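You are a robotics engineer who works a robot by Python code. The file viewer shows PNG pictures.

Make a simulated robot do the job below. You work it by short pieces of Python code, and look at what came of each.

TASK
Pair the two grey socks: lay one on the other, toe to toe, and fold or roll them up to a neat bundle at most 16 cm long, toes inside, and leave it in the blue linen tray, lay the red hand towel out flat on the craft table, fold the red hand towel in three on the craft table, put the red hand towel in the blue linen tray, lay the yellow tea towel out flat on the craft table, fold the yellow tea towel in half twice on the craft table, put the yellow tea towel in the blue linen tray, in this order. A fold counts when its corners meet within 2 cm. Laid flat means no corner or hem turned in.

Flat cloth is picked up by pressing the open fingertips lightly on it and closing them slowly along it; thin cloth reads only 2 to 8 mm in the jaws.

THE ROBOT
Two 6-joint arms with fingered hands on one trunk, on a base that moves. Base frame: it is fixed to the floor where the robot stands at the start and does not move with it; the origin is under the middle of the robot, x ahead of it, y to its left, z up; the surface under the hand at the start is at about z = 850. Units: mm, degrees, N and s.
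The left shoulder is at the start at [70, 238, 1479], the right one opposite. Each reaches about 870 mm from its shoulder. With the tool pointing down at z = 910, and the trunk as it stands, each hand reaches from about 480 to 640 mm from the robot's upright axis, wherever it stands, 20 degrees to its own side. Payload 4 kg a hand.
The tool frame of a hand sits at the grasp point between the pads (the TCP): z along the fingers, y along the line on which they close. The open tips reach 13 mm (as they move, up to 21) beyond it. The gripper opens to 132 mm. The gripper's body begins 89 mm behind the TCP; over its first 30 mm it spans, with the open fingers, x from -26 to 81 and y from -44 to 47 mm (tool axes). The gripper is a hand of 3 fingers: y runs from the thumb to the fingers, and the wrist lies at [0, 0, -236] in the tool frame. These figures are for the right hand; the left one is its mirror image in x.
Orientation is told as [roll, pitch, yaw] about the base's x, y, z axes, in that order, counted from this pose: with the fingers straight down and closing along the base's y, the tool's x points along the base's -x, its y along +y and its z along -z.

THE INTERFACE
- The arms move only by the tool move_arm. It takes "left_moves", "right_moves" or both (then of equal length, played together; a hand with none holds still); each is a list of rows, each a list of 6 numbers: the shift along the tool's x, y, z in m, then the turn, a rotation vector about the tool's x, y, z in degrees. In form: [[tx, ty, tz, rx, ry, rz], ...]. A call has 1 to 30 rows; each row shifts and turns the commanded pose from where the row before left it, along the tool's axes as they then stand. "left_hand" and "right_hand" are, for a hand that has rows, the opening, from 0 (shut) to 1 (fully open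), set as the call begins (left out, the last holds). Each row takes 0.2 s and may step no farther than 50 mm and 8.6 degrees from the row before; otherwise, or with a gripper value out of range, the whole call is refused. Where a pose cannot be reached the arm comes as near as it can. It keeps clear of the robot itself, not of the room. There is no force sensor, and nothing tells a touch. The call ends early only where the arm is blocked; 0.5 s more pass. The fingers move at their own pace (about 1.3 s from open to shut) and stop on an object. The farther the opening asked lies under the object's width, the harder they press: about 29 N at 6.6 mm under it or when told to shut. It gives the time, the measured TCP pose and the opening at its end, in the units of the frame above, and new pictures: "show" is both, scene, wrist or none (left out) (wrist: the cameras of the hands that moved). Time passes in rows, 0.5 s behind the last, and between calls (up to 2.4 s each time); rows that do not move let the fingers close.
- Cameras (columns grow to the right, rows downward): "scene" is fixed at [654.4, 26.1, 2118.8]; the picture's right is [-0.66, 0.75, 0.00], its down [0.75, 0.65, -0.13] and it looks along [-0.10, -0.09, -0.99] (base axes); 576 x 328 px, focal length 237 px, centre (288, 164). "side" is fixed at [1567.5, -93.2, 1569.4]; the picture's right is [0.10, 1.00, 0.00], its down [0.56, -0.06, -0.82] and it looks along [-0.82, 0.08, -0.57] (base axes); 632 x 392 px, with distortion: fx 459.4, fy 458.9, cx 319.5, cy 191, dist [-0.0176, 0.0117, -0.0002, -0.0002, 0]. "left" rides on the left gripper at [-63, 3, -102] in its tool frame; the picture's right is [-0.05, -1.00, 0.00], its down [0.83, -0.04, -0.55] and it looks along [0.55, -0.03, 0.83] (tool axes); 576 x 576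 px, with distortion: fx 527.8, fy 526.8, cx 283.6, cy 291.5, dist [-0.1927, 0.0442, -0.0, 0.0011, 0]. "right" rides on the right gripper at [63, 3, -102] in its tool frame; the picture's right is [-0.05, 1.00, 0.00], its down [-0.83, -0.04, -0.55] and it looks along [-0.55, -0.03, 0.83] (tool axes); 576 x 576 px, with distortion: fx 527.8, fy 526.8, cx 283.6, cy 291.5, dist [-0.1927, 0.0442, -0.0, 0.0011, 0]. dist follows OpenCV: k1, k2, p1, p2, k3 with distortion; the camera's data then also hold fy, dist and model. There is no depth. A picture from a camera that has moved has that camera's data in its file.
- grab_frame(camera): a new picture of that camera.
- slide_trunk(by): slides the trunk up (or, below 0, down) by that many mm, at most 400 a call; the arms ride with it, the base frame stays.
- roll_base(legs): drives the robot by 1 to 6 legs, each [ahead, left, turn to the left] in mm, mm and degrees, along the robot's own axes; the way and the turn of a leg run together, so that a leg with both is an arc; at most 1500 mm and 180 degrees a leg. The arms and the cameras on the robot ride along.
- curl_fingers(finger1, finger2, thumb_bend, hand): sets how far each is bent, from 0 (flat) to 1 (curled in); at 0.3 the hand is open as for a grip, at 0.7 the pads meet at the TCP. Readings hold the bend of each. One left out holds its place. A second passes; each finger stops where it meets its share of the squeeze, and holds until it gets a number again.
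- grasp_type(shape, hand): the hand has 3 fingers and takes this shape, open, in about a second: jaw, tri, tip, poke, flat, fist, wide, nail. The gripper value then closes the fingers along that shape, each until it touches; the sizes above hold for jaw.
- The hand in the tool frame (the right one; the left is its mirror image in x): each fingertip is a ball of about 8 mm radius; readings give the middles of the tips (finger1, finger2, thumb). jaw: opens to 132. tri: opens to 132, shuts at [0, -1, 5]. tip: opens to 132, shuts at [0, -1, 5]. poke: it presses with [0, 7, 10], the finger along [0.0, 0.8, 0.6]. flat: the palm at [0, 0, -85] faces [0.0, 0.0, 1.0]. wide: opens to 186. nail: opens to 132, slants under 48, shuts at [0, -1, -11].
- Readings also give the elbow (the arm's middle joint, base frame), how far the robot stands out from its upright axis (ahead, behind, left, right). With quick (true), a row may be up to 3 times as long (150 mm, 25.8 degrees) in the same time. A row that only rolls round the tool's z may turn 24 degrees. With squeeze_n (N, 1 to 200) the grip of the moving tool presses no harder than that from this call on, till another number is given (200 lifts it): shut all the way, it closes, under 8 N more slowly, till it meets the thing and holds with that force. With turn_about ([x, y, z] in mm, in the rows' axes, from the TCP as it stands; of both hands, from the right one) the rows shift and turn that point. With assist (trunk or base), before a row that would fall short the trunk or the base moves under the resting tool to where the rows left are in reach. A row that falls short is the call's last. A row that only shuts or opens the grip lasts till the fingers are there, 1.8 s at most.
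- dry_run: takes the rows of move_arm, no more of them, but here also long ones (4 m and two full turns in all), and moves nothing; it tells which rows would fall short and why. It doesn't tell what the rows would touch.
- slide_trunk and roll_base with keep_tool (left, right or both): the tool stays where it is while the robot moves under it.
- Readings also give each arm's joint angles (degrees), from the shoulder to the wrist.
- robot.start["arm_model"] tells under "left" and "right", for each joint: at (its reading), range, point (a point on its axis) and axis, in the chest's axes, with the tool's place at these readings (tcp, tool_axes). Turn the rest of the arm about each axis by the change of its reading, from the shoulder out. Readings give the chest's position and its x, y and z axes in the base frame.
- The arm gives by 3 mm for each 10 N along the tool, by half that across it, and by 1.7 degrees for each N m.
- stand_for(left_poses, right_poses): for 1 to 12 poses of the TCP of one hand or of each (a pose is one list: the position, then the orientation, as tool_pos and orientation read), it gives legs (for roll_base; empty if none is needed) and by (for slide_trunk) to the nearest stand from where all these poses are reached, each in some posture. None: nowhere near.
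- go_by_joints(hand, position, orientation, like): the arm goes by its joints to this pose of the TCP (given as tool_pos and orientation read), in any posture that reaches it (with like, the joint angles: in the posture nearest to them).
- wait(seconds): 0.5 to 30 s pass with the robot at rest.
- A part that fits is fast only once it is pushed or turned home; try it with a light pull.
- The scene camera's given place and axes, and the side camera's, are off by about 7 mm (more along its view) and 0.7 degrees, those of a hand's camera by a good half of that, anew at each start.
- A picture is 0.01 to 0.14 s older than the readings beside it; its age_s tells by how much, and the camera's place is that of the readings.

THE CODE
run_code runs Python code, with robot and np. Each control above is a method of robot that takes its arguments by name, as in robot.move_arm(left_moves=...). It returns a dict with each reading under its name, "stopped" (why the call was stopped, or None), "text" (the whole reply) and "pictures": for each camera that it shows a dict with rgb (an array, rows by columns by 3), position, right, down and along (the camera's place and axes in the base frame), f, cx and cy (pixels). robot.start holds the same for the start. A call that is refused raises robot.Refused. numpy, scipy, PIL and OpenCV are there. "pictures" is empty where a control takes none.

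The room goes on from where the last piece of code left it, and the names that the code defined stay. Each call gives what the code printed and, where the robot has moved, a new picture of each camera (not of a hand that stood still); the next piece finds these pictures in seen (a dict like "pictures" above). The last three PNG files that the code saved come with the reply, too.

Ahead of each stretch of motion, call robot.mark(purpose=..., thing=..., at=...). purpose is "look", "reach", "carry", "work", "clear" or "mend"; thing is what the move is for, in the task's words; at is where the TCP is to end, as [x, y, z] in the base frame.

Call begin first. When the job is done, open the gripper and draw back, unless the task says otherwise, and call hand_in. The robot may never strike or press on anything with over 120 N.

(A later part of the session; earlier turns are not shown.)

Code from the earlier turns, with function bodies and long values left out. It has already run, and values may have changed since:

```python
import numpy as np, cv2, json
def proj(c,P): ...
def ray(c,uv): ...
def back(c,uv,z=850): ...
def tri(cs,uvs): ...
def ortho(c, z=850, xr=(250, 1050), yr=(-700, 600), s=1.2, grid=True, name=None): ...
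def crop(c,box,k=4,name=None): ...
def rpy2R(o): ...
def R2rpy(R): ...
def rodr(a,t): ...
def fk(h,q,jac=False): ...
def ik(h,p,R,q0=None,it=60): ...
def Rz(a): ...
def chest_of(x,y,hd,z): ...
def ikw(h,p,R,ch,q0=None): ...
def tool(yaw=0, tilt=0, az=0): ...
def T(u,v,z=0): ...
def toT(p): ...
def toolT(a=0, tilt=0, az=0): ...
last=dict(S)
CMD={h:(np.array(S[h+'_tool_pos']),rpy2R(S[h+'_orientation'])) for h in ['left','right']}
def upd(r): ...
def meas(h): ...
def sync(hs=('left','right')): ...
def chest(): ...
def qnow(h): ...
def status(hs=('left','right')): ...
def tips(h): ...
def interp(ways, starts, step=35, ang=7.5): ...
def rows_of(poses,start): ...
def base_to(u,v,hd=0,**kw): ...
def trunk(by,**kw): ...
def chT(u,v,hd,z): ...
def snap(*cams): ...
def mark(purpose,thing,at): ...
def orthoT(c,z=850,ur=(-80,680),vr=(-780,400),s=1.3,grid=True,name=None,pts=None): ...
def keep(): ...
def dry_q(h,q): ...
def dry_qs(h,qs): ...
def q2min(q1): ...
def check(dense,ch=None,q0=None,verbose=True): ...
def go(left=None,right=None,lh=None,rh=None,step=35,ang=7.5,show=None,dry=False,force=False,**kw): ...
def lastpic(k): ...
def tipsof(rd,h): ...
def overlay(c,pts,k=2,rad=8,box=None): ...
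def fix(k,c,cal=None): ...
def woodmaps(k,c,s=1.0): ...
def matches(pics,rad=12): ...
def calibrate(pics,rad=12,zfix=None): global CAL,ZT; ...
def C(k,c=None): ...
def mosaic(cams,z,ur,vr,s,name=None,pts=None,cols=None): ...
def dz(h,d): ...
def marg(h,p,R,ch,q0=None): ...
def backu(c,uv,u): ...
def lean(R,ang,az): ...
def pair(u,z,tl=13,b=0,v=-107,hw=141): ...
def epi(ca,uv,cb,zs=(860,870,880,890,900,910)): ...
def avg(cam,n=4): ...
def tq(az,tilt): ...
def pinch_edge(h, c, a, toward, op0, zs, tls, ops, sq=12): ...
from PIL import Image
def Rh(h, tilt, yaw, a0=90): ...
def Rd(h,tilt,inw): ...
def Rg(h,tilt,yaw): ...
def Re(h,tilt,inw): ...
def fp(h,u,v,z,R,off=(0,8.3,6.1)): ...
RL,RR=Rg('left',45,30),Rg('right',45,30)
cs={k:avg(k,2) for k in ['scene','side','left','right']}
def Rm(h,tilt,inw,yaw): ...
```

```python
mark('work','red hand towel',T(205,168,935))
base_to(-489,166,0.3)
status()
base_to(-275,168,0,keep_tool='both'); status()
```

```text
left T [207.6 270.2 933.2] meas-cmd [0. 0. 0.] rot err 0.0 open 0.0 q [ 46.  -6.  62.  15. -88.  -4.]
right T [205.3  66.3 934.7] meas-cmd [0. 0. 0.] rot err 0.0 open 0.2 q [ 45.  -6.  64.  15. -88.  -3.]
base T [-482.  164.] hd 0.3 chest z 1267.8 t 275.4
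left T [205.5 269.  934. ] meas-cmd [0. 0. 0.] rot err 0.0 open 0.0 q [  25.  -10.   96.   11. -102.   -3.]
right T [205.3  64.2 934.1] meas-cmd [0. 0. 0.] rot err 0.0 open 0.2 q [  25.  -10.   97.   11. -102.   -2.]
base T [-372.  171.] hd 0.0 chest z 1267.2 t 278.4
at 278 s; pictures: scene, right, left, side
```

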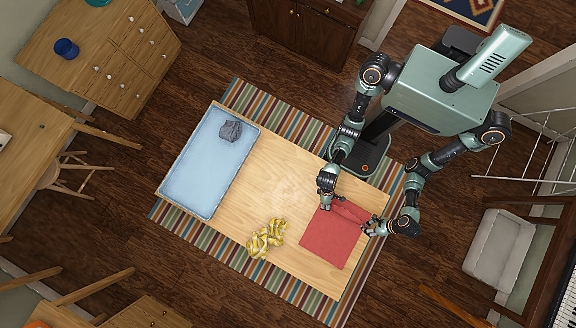

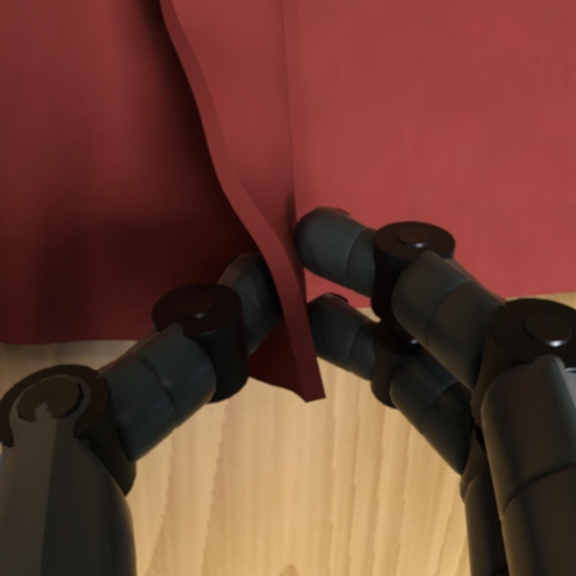

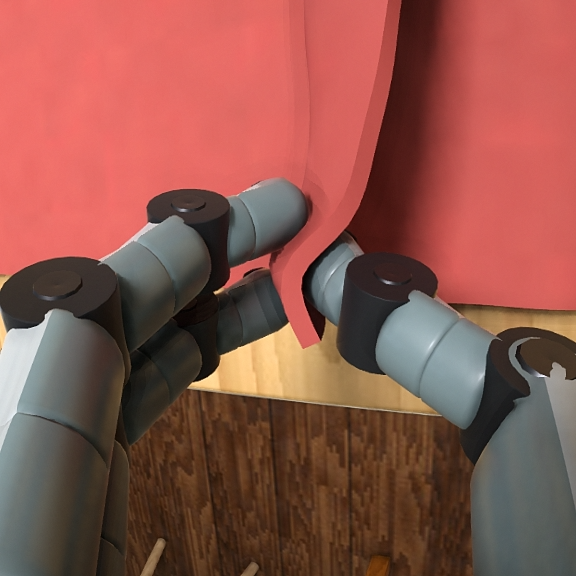

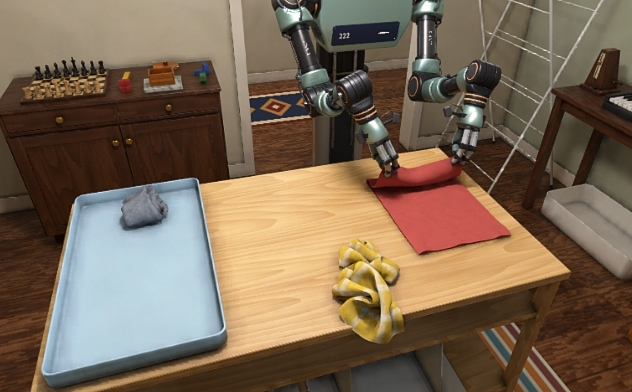

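```python
mark('work','red hand towel',T(250,165,876))
go(left=[(T(228,270,912),Rm('left',12,18,3)),(T(246,270,880),Rm('left',3,17,0))],
   right=[(T(228,62,912),Rm('right',12,18,3)),(T(246,60,880),Rm('right',3,17,0))],step=14)
status()
cs={k:avg(k,3) for k in ['scene','side','left','right']}
mosaic([cs['scene'],cs['side'],cs['left'],cs['right']],857,(40,500),(-20,380),1.2,name='m.png',cols=4)
```

```text
left T [246.7 271.4 878.5] meas-cmd [ 0.4  1.5 -1.5] rot err 0.3 open 0.0 q [  42.   -8.   62.   11. -100.    7.]
right T [246.   59.9 880.5] meas-cmd [ 0.  -0.1  0.5] rot err 0.2 open 0.2 q [  42.   -7.   62.   12. -100.    6.]
base T [-373.  171.] hd 0.0 chest z 1266.8 t 280.1
at 280 s; pictures: scene, right, left, side, m.png
```

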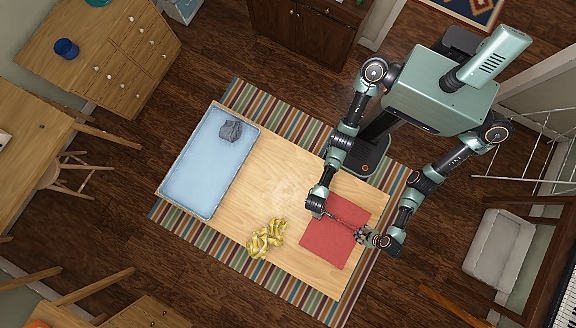

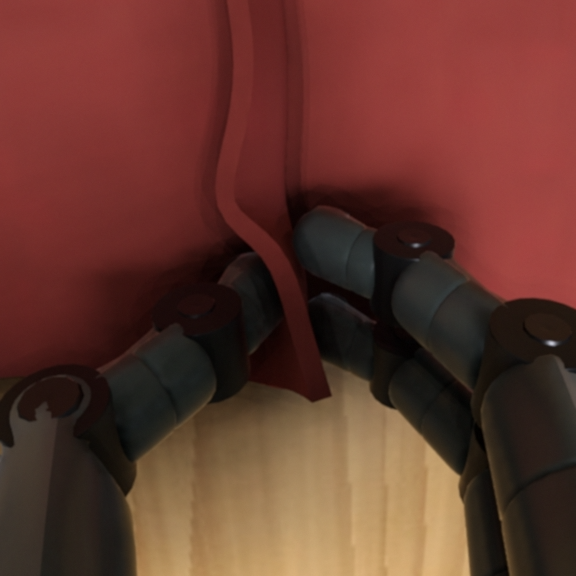

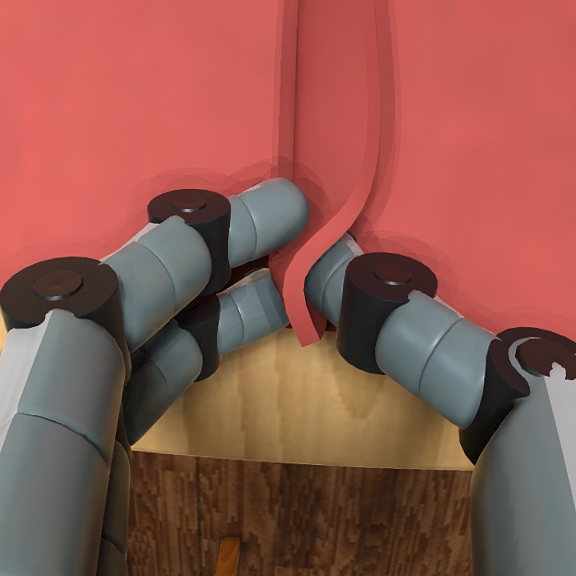

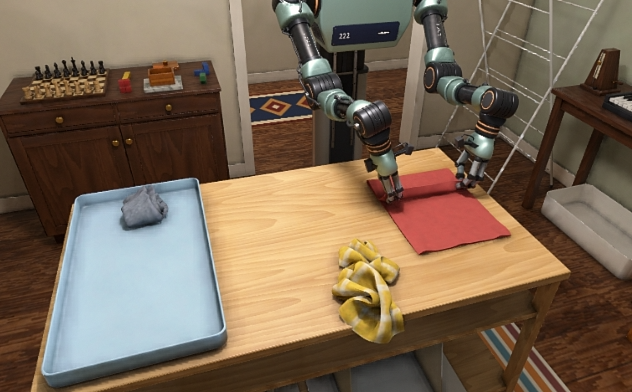

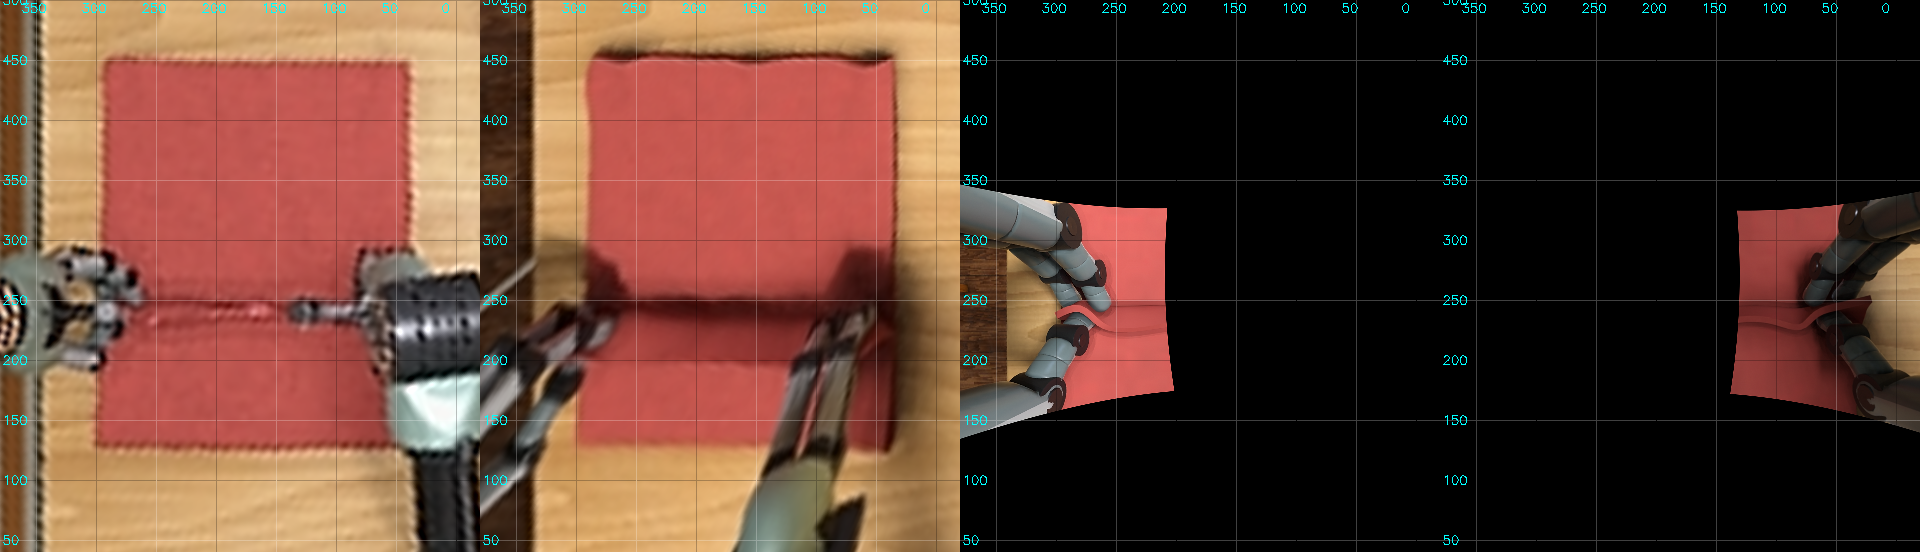

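```python
mark('clear','red hand towel',T(297,165,882))
go(left=[(T(250,270,877),Rm('left',3,17,0))],right=[(T(250,60,876),Rm('right',3,17,0))],step=14)
go(left=[(T(268,270,877),Rm('left',4,15,0)),(T(297,270,880),Rm('left',10,12,0))],
   right=[(T(268,60,876),Rm('right',4,15,0)),(T(297,60,879),Rm('right',10,12,0))],step=9,lh=0.27,rh=0.27)
status()
for h in ('left','right'): print(toT(tips(h)).round(1).tolist())
cs={k:avg(k,3) for k in ['scene','side','left','right']}
mosaic([cs['scene'],cs['side'],cs['left'],cs['right']],857,(40,500),(-20,380),1.2,name='m.png',cols=4)
```

```text
left T [297.7 272.1 878.8] meas-cmd [ 0.3  2.2 -1.2] rot err 0.3 open 36.8 q [ 48.  -9.  51.   5. -89.   6.]
right T [297.3  60.2 878.7] meas-cmd [ 0.3  0.3 -0.3] rot err 0.3 open 36.3 q [ 48.  -8.  51.   5. -89.   5.]
base T [-373.  171.] hd 0.0 chest z 1267.1 t 282.3
[[324.2, 259.4, 880.5], [324.4, 283.1, 876.0], [271.5, 271.8, 869.5]]
[[323.2, 73.6, 880.8], [323.9, 49.3, 875.5], [270.8, 60.5, 869.7]]
at 282 s; pictures: scene, right, left, side, m.png
```

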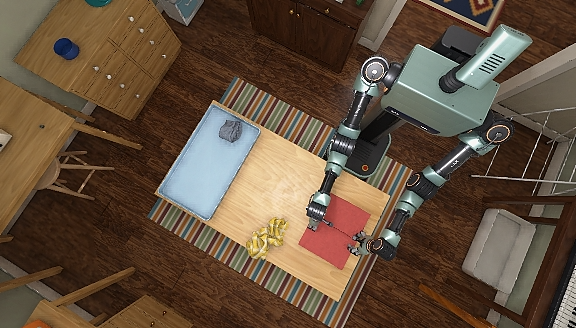

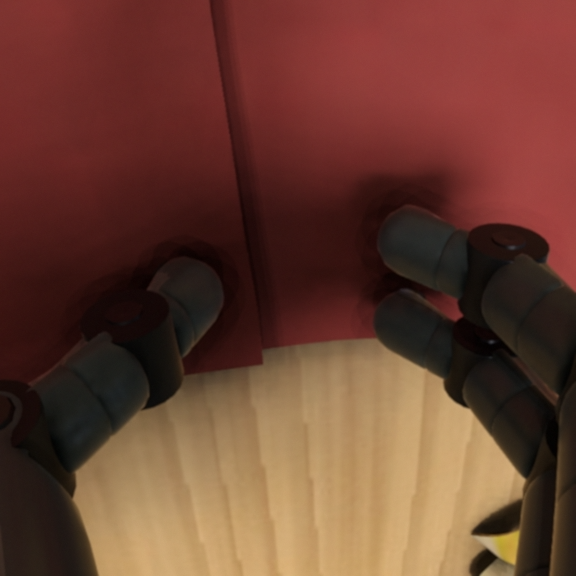

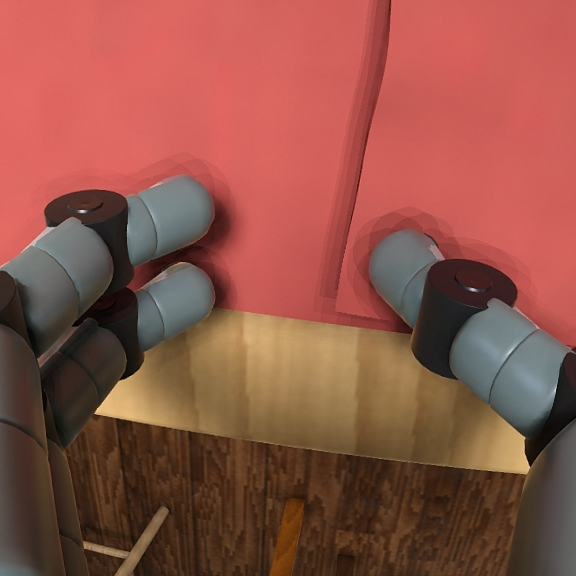

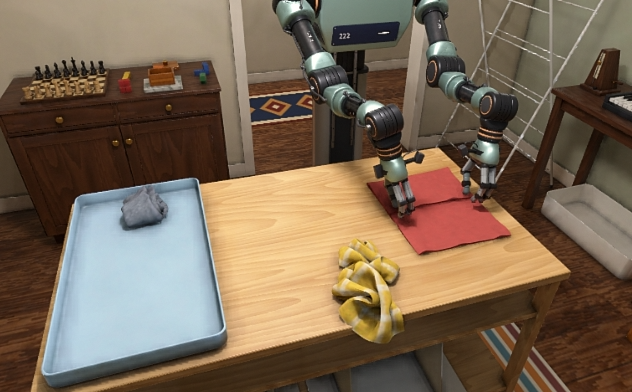

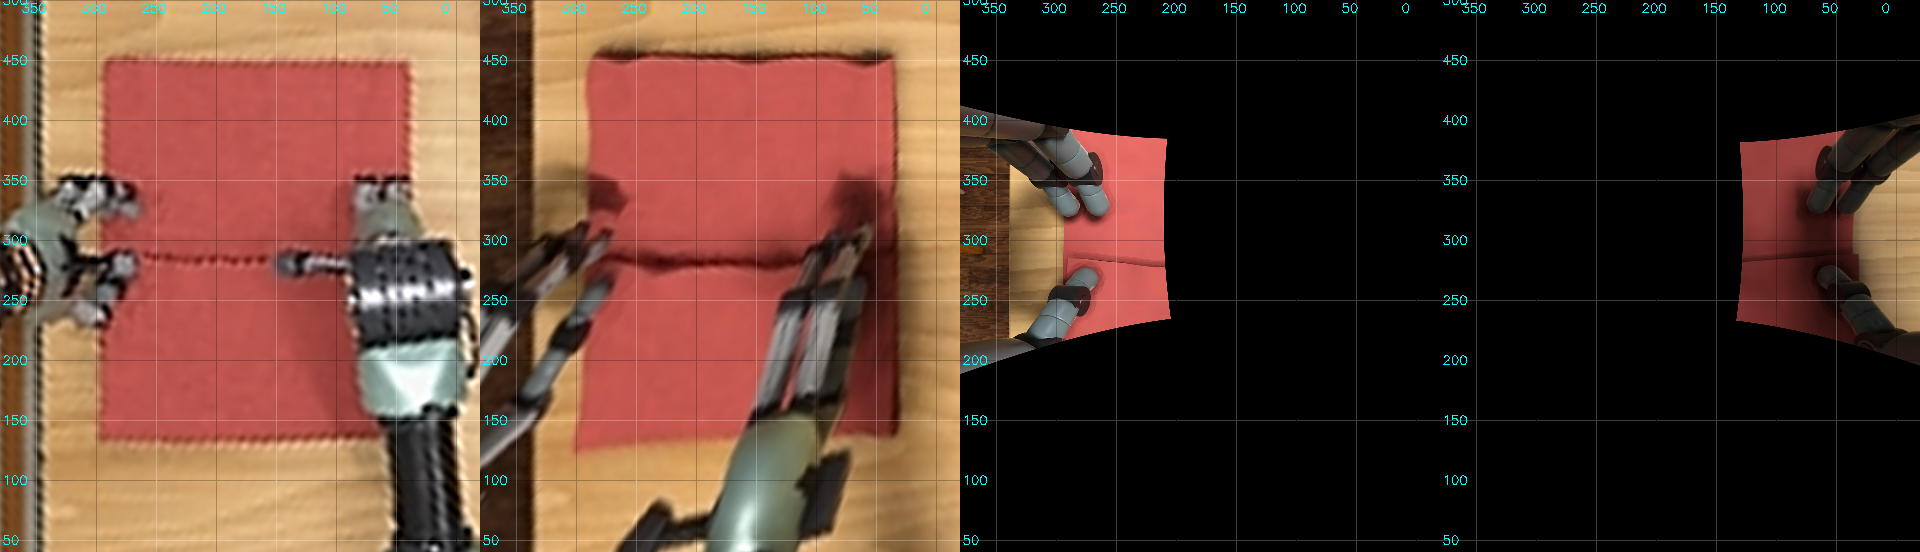

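```python
TH_OFF=(0,-26.5,4.5)
mark('work','red hand towel',T(182,165,873))
go(left=[fp('left',268,271,864,Rm('left',10,12,0),TH_OFF),fp('left',212,271,864,Rm('left',12,16,0),TH_OFF),fp('left',155,271,864,Rm('left',15,21,0),TH_OFF)],
   right=[fp('right',268,60,863.5,Rm('right',10,12,0),TH_OFF),fp('right',212,60,863.5,Rm('right',12,16,0),TH_OFF),fp('right',155,60,863.5,Rm('right',15,21,0),TH_OFF)],step=15)
status()
for h in ('left','right'): print(toT(tips(h)).round(1).tolist())
cs={k:avg(k,3) for k in ['scene','side','left','right']}
mosaic([cs['scene'],cs['side'],cs['left'],cs['right']],857,(-40,420),(-20,380),1.2,name='m.png',cols=4)
```

```text
left T [179.1 273.6 876.9] meas-cmd [-0.6  0.8  2. ] rot err 0.5 open 36.6 q [ 20.  -9.  94.  12. -99.   3.]
right T [178.3  59.3 876.5] meas-cmd [-1.4  0.6  2.1] rot err 0.3 open 37.1 q [  20.   -7.   94.   14. -100.    3.]
base T [-373.  171.] hd 0.0 chest z 1267.4 t 284.6
[[204.8, 260.5, 882.9], [206.3, 283.3, 875.0], [153.8, 272.5, 865.3]]
[[203.3, 72.8, 883.1], [205.5, 49.7, 874.2], [152.3, 60.7, 865.6]]
at 285 s; pictures: scene, right, left, side, m.png
```

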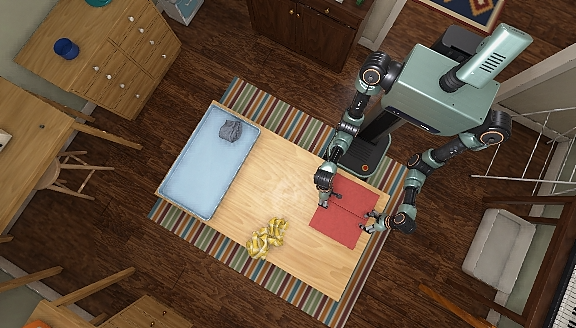

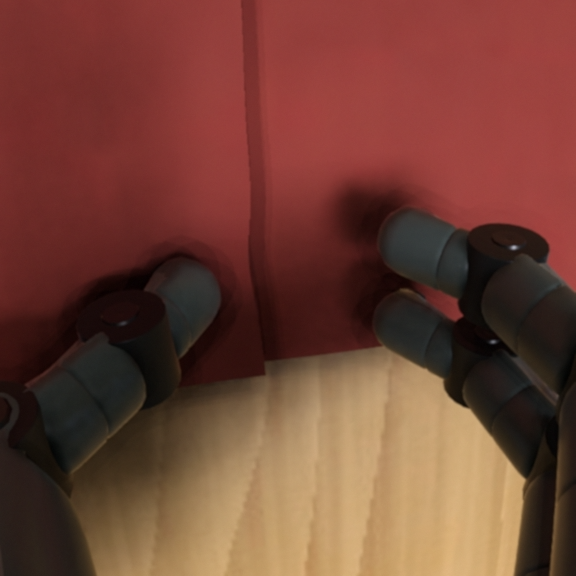

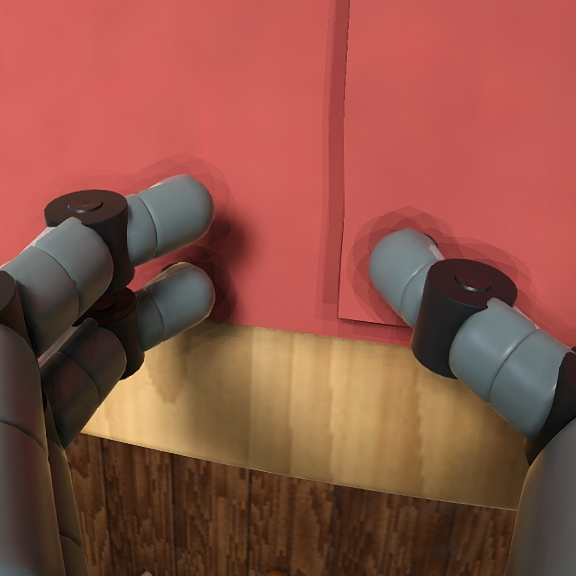

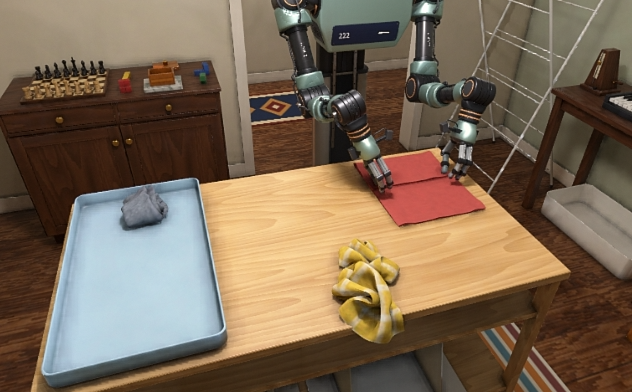

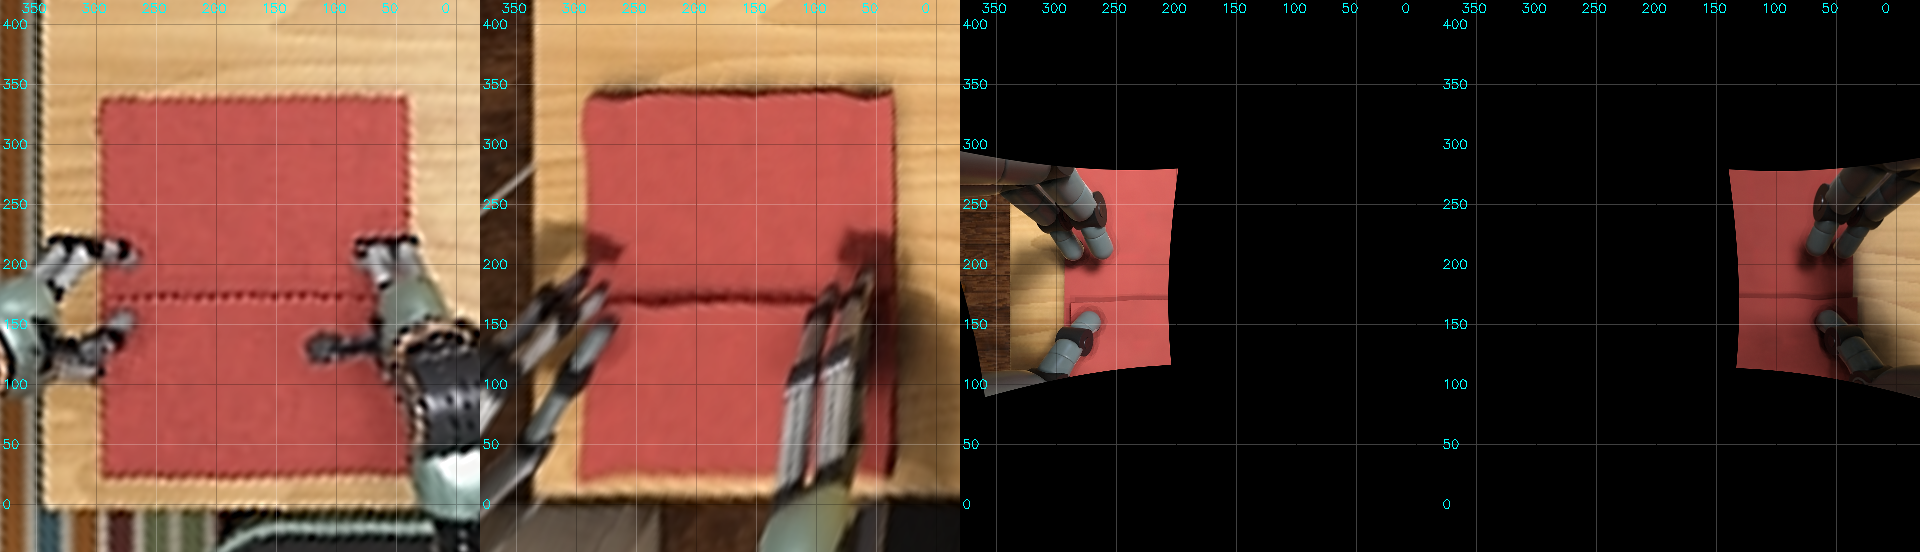

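```python
mark('reach','red hand towel',T(320,166,875))
go(left=[(T(190,272,895),Rm('left',14,20,0)),(T(268,268,905),Rm('left',-3,3,0))],
   right=[(T(190,60,895),Rm('right',14,20,0)),(T(268,64,905),Rm('right',-3,3,0))],step=25,lh=0.36,rh=0.36)
base_to(-320,168,0)
go(left=[(T(321,268,878),Rm('left',-3,0,0))],right=[(T(321,64,878),Rm('right',-3,0,0))],step=12)
status()
for h in ('left','right'): print(toT(tips(h)).round(1).tolist())
cs={k:avg(k,3) for k in ['left','right']}
mosaic([cs['left'],cs['right']],854,(230,420),(-20,380),2,name='m.png',cols=4)
```

```text
left T [313.2 268.1 879.9] meas-cmd [-7.6 -1.5  1.9] rot err 0.2 open 48.2 q [  52.  -14.   45.   -8. -101.   10.]
right T [316.3  63.1 881.6] meas-cmd [-4.4 -1.9  3.6] rot err 0.2 open 46.9 q [  52.  -14.   45.   -8. -101.   10.]
base T [-322.  168.] hd 0.1 chest z 1269.7 t 289.8
[[345.0, 255.7, 873.3], [344.9, 280.0, 873.2], [278.4, 267.9, 878.1]]
[[347.5, 75.3, 874.5], [347.5, 50.5, 874.6], [282.7, 62.7, 880.2]]
at 290 s; pictures: scene, right, left, side, m.png
```

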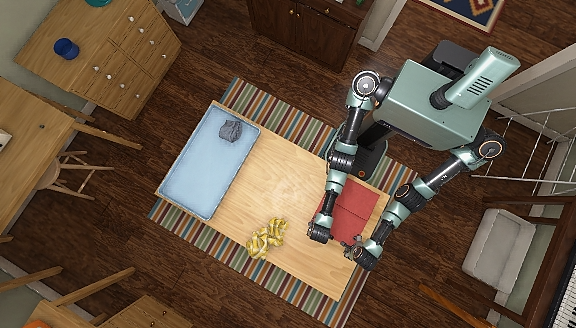

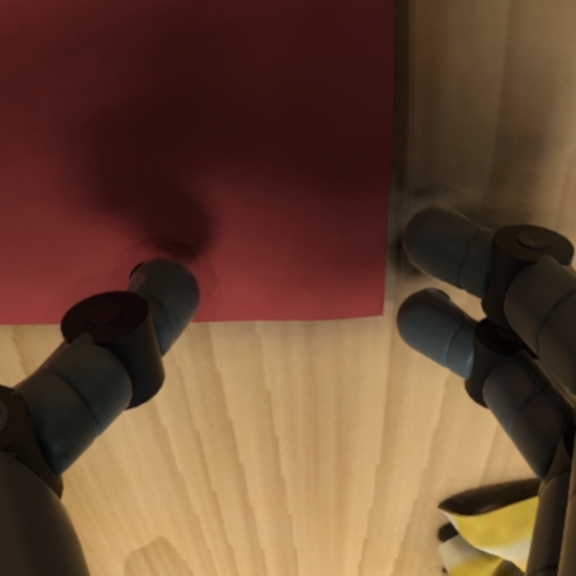

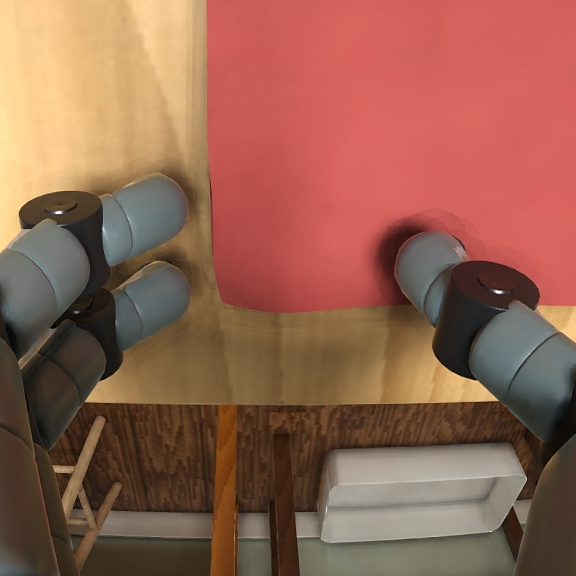

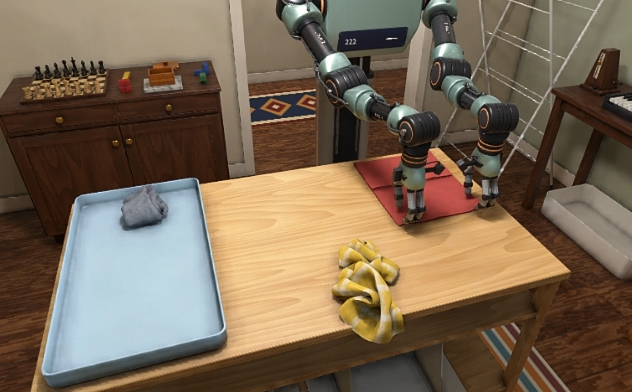

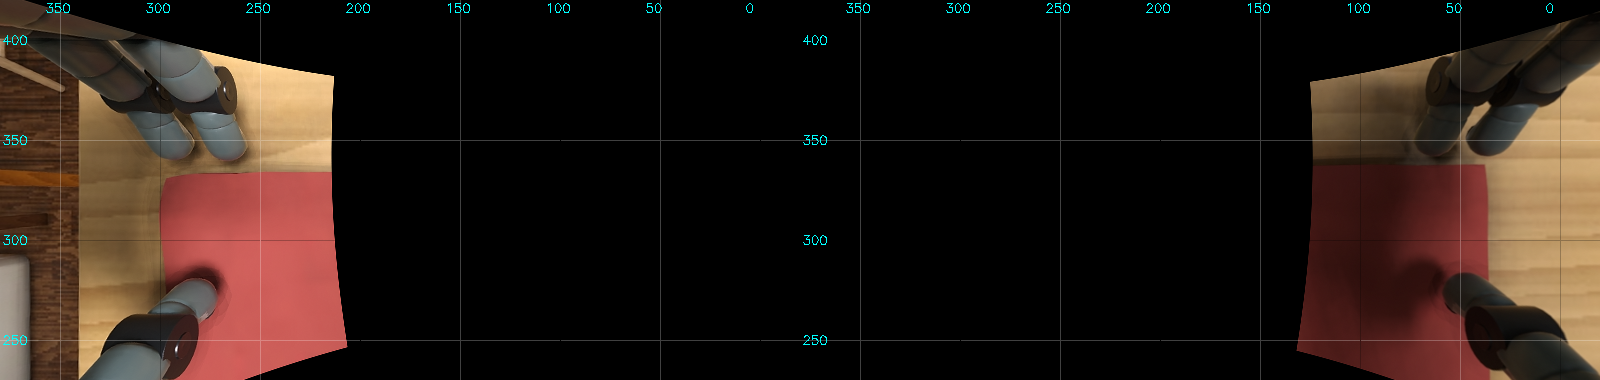

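```python
def offs(h): return toT(meas(h)[0])-toT(CMD[h][0])
oL,oR=offs('left'),offs('right'); print(oL,oR)
mark('reach','red hand towel',T(300,166,862))
cL=np.array([317,269,862.3])-oL; cR=np.array([321,64,862.3])-oR
go(left=[(T(*cL),Rm('left',-2,0,0))],right=[(T(*cR),Rm('right',-2,0,0))],step=6,lh=41/131,rh=41/131,squeeze_n=13)
for h in ('left','right'): print(last[h+'_opening'],toT(tips(h)).round(1).tolist(),offs(h).round(1))
for op,tl in ((30,-3),(19,-4),(0,-4)):
    d=np.array([-(41-max(op,7))/2,0,0])
    go(left=[(T(*(cL+d)),Rm('left',tl,0,0))],right=[(T(*(cR+d)),Rm('right',tl,0,0))],lh=op/131,rh=op/131,squeeze_n=13)
    for h in ('left','right'): print(last[h+'_opening'],toT(tips(h)).round(1).tolist(),offs(h).round(1))
```

```text
[-7.76057562  0.08386409  1.9       ] [-4.65478571 -0.89712056  3.6       ]
40.4 [[347.4, 256.9, 859.1], [346.9, 280.7, 860.1], [290.7, 268.8, 861.7]] [-5.3 -0.1  5.1]
40.1 [[347.5, 74.9, 859.3], [348.7, 51.5, 859.7], [292.5, 62.5, 862.2]] [-4.5 -2.1  6.8]
30.9 [[337.1, 256.7, 858.9], [336.0, 280.6, 857.9], [293.1, 267.9, 862.2]] [-4.8 -0.6  4.3]
33.6 [[340.6, 76.6, 859.1], [339.3, 52.1, 859.3], [292.2, 64.1, 863.3]] [-3.9 -0.7  6.7]
14.7 [[317.6, 258.1, 859.8], [319.0, 281.7, 859.7], [298.3, 269.4, 862.8]] [-5.3  0.6  3.2]
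16.9 [[322.2, 77.1, 859.8], [321.9, 52.3, 859.9], [298.7, 64.3, 863.0]] [-4.4 -0.4  4.8]
9.5 [[309.5, 255.2, 859.0], [311.0, 279.6, 859.8], [294.1, 267.6, 862.2]] [-6.4 -1.2  3.6]
12.3 [[314.4, 75.6, 858.8], [313.2, 52.1, 859.7], [293.8, 62.5, 863.1]] [-4.9 -1.4  4.8]
at 293 s; pictures: scene, right, left, side
```

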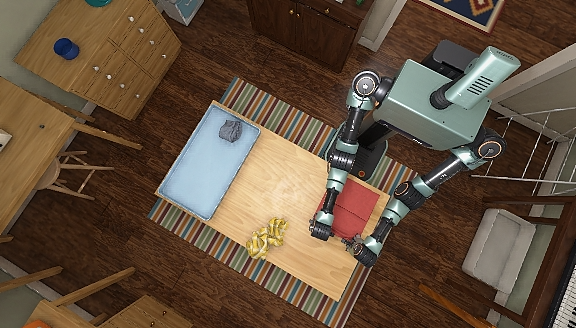

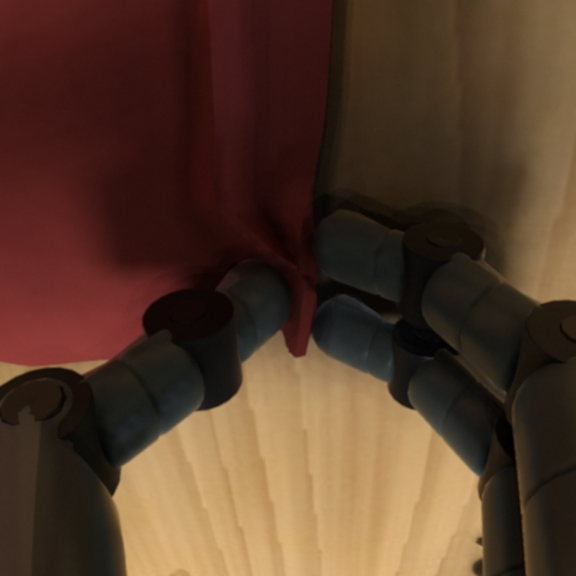

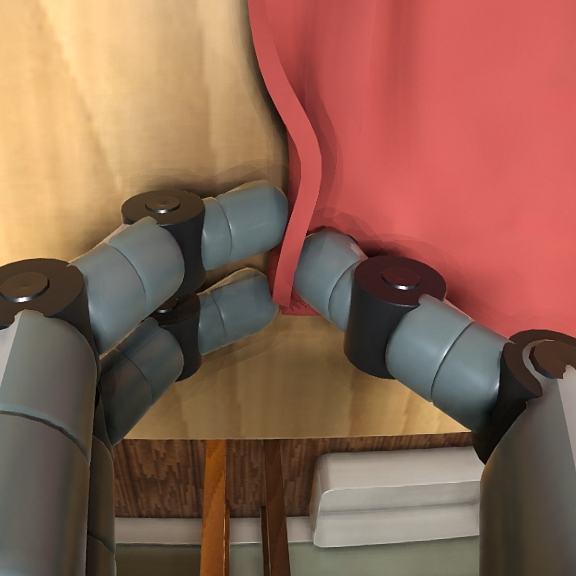

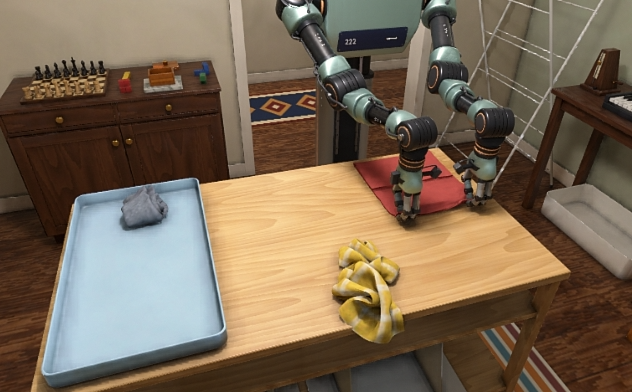

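```python
mark('work','red hand towel',T(275,166,895))
cl,cr=toT(CMD['left'][0]),toT(CMD['right'][0])
go(left=[(T(*(cl+[-1,0,3])),Rm('left',-4,0,0)),(T(*(cl+[-3,0,6])),Rm('left',-4,0,0)),(T(*(cl+[-6,0,10])),Rm('left',-3,0,0)),(T(*(cl+[-28,0,35])),Rm('left',5,4,0))],
   right=[(T(*(cr+[-1,0,3])),Rm('right',-4,0,0)),(T(*(cr+[-3,0,6])),Rm('right',-4,0,0)),(T(*(cr+[-6,0,10])),Rm('right',-3,0,0)),(T(*(cr+[-28,0,35])),Rm('right',5,4,0))],step=12)
status()
cs={k:avg(k,3) for k in ['side','left','right']}
crop(cs['side'],(340,135,520,250),6,'s.png')
Image.fromarray(np.clip(cs['right']['rgb'].astype(float)*1.8,0,255).astype(np.uint8)).save('r.png')
```

```text
left 6 rows; bad [(4, 'body0.8'), (5, 'body2.6')] qmin [  35.  -17.   49.  -12. -108.    5.] qmax [  49.  -15.   78.   -9. -102.   10.]
right 6 rows; bad [(5, 'body1.4')] qmin [  35.  -16.   50.  -10. -108.    5.] qmax [  48.  -14.   79.   -8. -102.    9.]
left hand would fall short: row 6 (row 6: the arm would meet the robot's body; short by 11.0 mm and 3.0 degrees; the last pose is in reach with the trunk moved by 150.0 mm; with assist the robot looks for a place from which the rows are in reach)
right hand would fall short: row 6 (row 6: the arm would meet the robot's body; short by 10.0 mm and 3.0 degrees; the last pose is in reach with the trunk moved by 150.0 mm; with assist the robot looks for a place from which the rows are in reach)
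left fingertips at the last pose, as now bent (base frame): [[594.0, 389.0, 895.0], [590.0, 413.0, 894.0], [575.0, 397.0, 895.0]]
right fingertips at the last pose, as now bent (base frame): [[634.0, 213.0, 895.0], [638.0, 190.0, 893.0], [616.0, 197.0, 894.0]]
Traceback (most recent call last):
  File "code116", line 3, in <module>
    go(left=[(T(*(cl+[-1,0,3])),Rm('left',-4,0,0)),(T(*(cl+[-3,0,6])),Rm('left',-4,0,0)),(T(*(cl+[-6,0,10])),Rm('left',-3,0,0)),(T(*(cl+[-28,0,35])),Rm('left',5,4,0))],
    ~~^^^^^^^^^^^^^^^^^^^^^^^^^^^^^^^^^^^^^^^^^^^^^^^^^^^^^^^^^^^^^^^^^^^^^^^^^^^^^^^^^^^^^^^^^^^^^^^^^^^^^^^^^^^^^^^^^^^^^^^^^^^^^^^^^^^^^^^^^^^^^^^^^^^^^^^^^^^^^^^^^^
  File "code11", line 24, in go
    raise RuntimeError('dry run falls short; nothing moved')
RuntimeError: dry run falls short; nothing moved
at 293 s; pictures: scene, side
```

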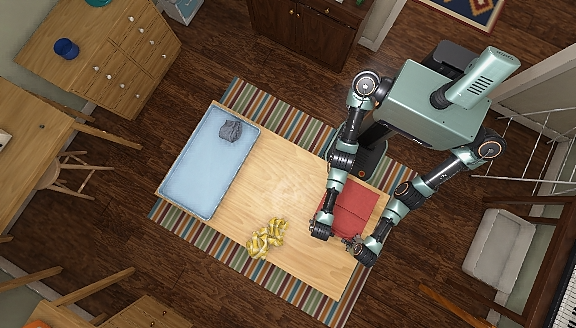

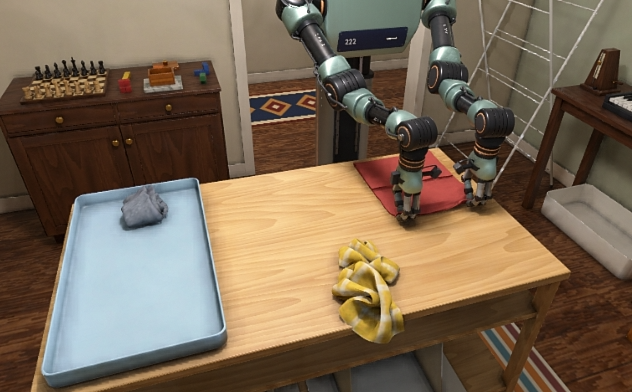

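```python
mark('work','red hand towel',T(275,166,895))
go(left=[(T(*(cl+[-1,0,3])),Rm('left',-4,0,0)),(T(*(cl+[-3,0,6])),Rm('left',-4,1,0)),(T(*(cl+[-6,0,10])),Rm('left',-3,2,0)),(T(*(cl+[-28,0,35])),Rm('left',0,11,0))],
   right=[(T(*(cr+[-1,0,3])),Rm('right',-4,0,0)),(T(*(cr+[-3,0,6])),Rm('right',-4,1,0)),(T(*(cr+[-6,0,10])),Rm('right',-3,2,0)),(T(*(cr+[-28,0,35])),Rm('right',0,11,0))],step=12)
status()
cs={k:avg(k,3) for k in ['side','left','right']}
crop(cs['side'],(340,135,520,250),6,'s.png')
Image.fromarray(np.clip(cs['right']['rgb'].astype(float)*1.8,0,255).astype(np.uint8)).save('r.png')
```

```text
left T [273.8 268.9 897.3] meas-cmd [-5.8 -1.2  1.9] rot err 0.4 open 7.8 q [  38.  -12.   73.    2. -110.    8.]
right T [276.   64.2 897. ] meas-cmd [-4.4 -1.7  3.3] rot err 0.1 open 9.9 q [  38.  -12.   73.    2. -110.    8.]
base T [-322.  168.] hd 0.1 chest z 1269.9 t 295.2
at 295 s; pictures: scene, right, left, side, s.png, r.png
```

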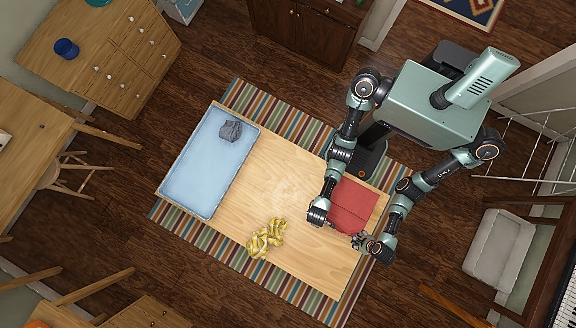

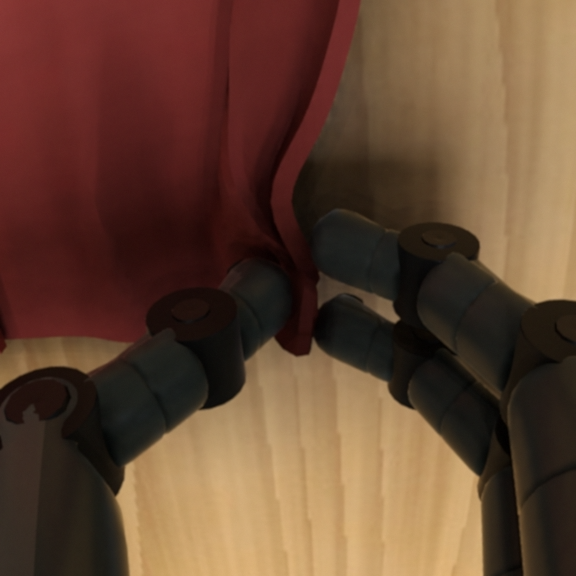

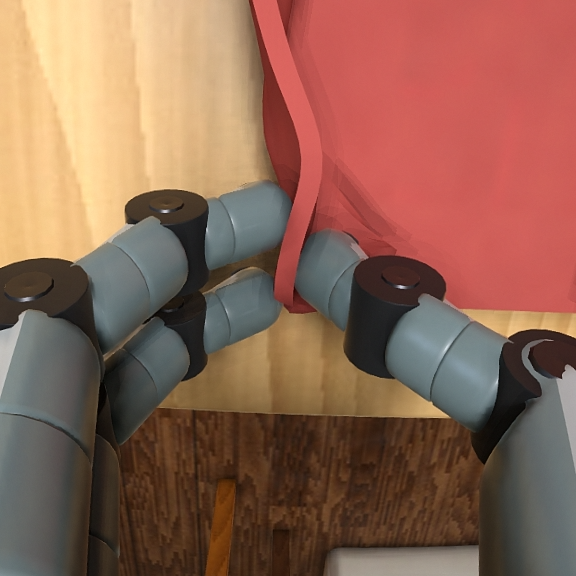

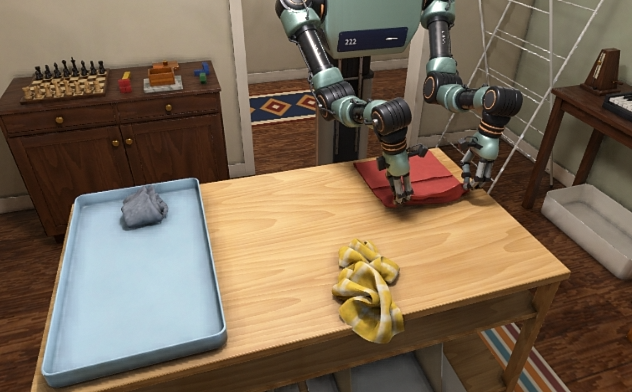

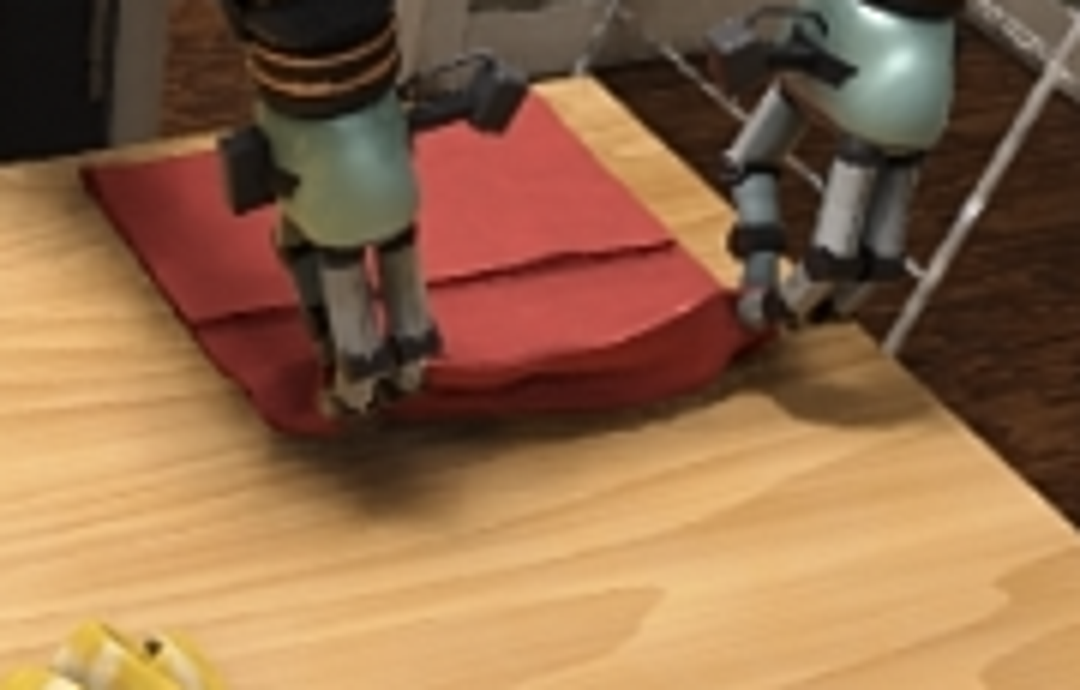

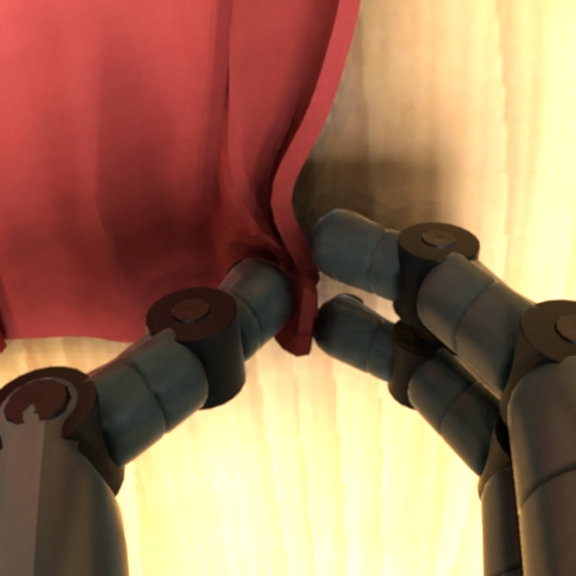

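```python
oL,oR=np.array([-5.5,0,2]),np.array([-4.5,-1,3])
mark('work','red hand towel',T(125,166,945))
go(left=[(T(*(np.array([240,269,945])-oL)),Rm('left',10,23,0))],right=[(T(*(np.array([240,63,945])-oR)),Rm('right',10,23,0))],step=14)
status()
base_to(-435,168,0); status()
```

```text
left T [241.6 268.3 945. ] meas-cmd [-3.7 -1.5  2. ] rot err 0.2 open 7.9 q [  28.   -8.   97.   16. -113.    9.]
right T [237.9  62.5 945.3] meas-cmd [-6.2 -2.9  3.3] rot err 0.1 open 9.9 q [  28.   -8.   98.   17. -113.   10.]
base T [-322.  168.] hd 0.1 chest z 1269.3 t 296.8
left T [123.3 265.9 944.8] meas-cmd [0. 0. 0.] rot err 0.0 open 7.9 q [  30.   -8.   94.   17. -112.    9.]
right T [120.9  60.3 946.7] meas-cmd [0. 0. 0.] rot err 0.0 open 9.9 q [  29.   -7.   95.   17. -112.   10.]
base T [-436.  165.] hd -0.4 chest z 1267.4 t 298.6
at 299 s; pictures: scene, right, left, side
```

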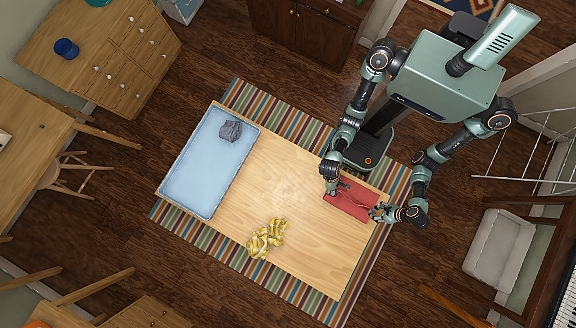

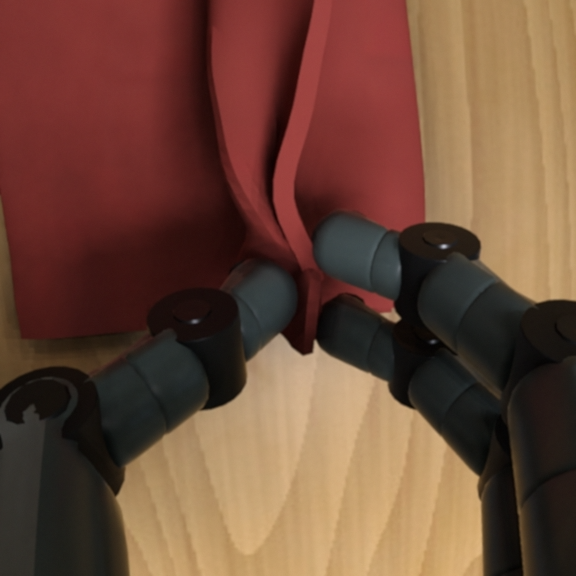

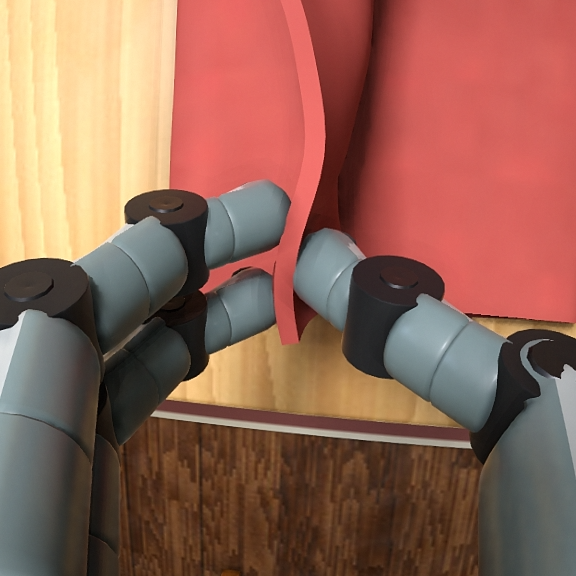

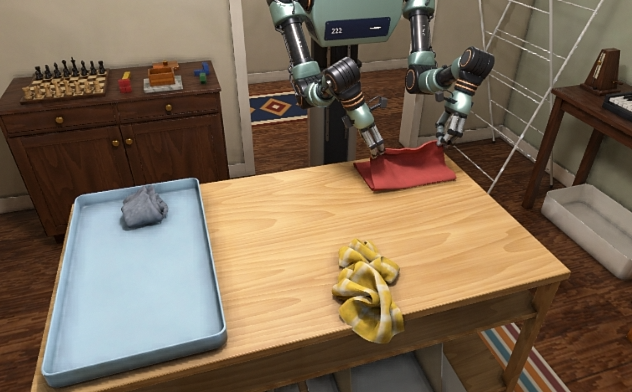

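```python
mark('work','red hand towel',T(80,166,890))
base_to(-550,168,0,keep_tool='both'); status()
go(left=[(T(100,268,920),Rm('left',4,16,0)),(T(82,269,890),Rm('left',-2,8,0))],
   right=[(T(100,63,920),Rm('right',4,16,0)),(T(82,63,890),Rm('right',-2,8,0))],step=12)
status()
cs={k:avg(k,3) for k in ['scene','side','left','right']}
mosaic([cs['scene'],cs['side'],cs['left'],cs['right']],859,(-40,260),(-20,380),1.2,name='m.png',cols=4)
crop(cs['side'],(340,115,480,210),7,'s.png')
```

```text
left T [121.9 263.5 946.9] meas-cmd [0. 0. 0.] rot err 0.0 open 7.9 q [ 51.  -6.  56.  19. -96.   5.]
right T [119.   58.  947.9] meas-cmd [0. 0. 0.] rot err 0.0 open 9.9 q [ 50.  -4.  59.  20. -97.   6.]
base T [-551.  168.] hd 0.1 chest z 1267.4 t 301.6
left T [ 87.1 269.5 887.5] meas-cmd [ 4.9  1.6 -2.5] rot err 0.4 open 7.0 q [ 53. -11.  44.   2. -99.   9.]
right T [ 85.7  63.5 886.9] meas-cmd [ 3.5  1.3 -3.1] rot err 0.4 open 9.8 q [ 53. -10.  44.   2. -99.   9.]
base T [-551.  168.] hd 0.1 chest z 1266.5 t 304.1
at 304 s; pictures: scene, right, left, side, m.png, s.png
```

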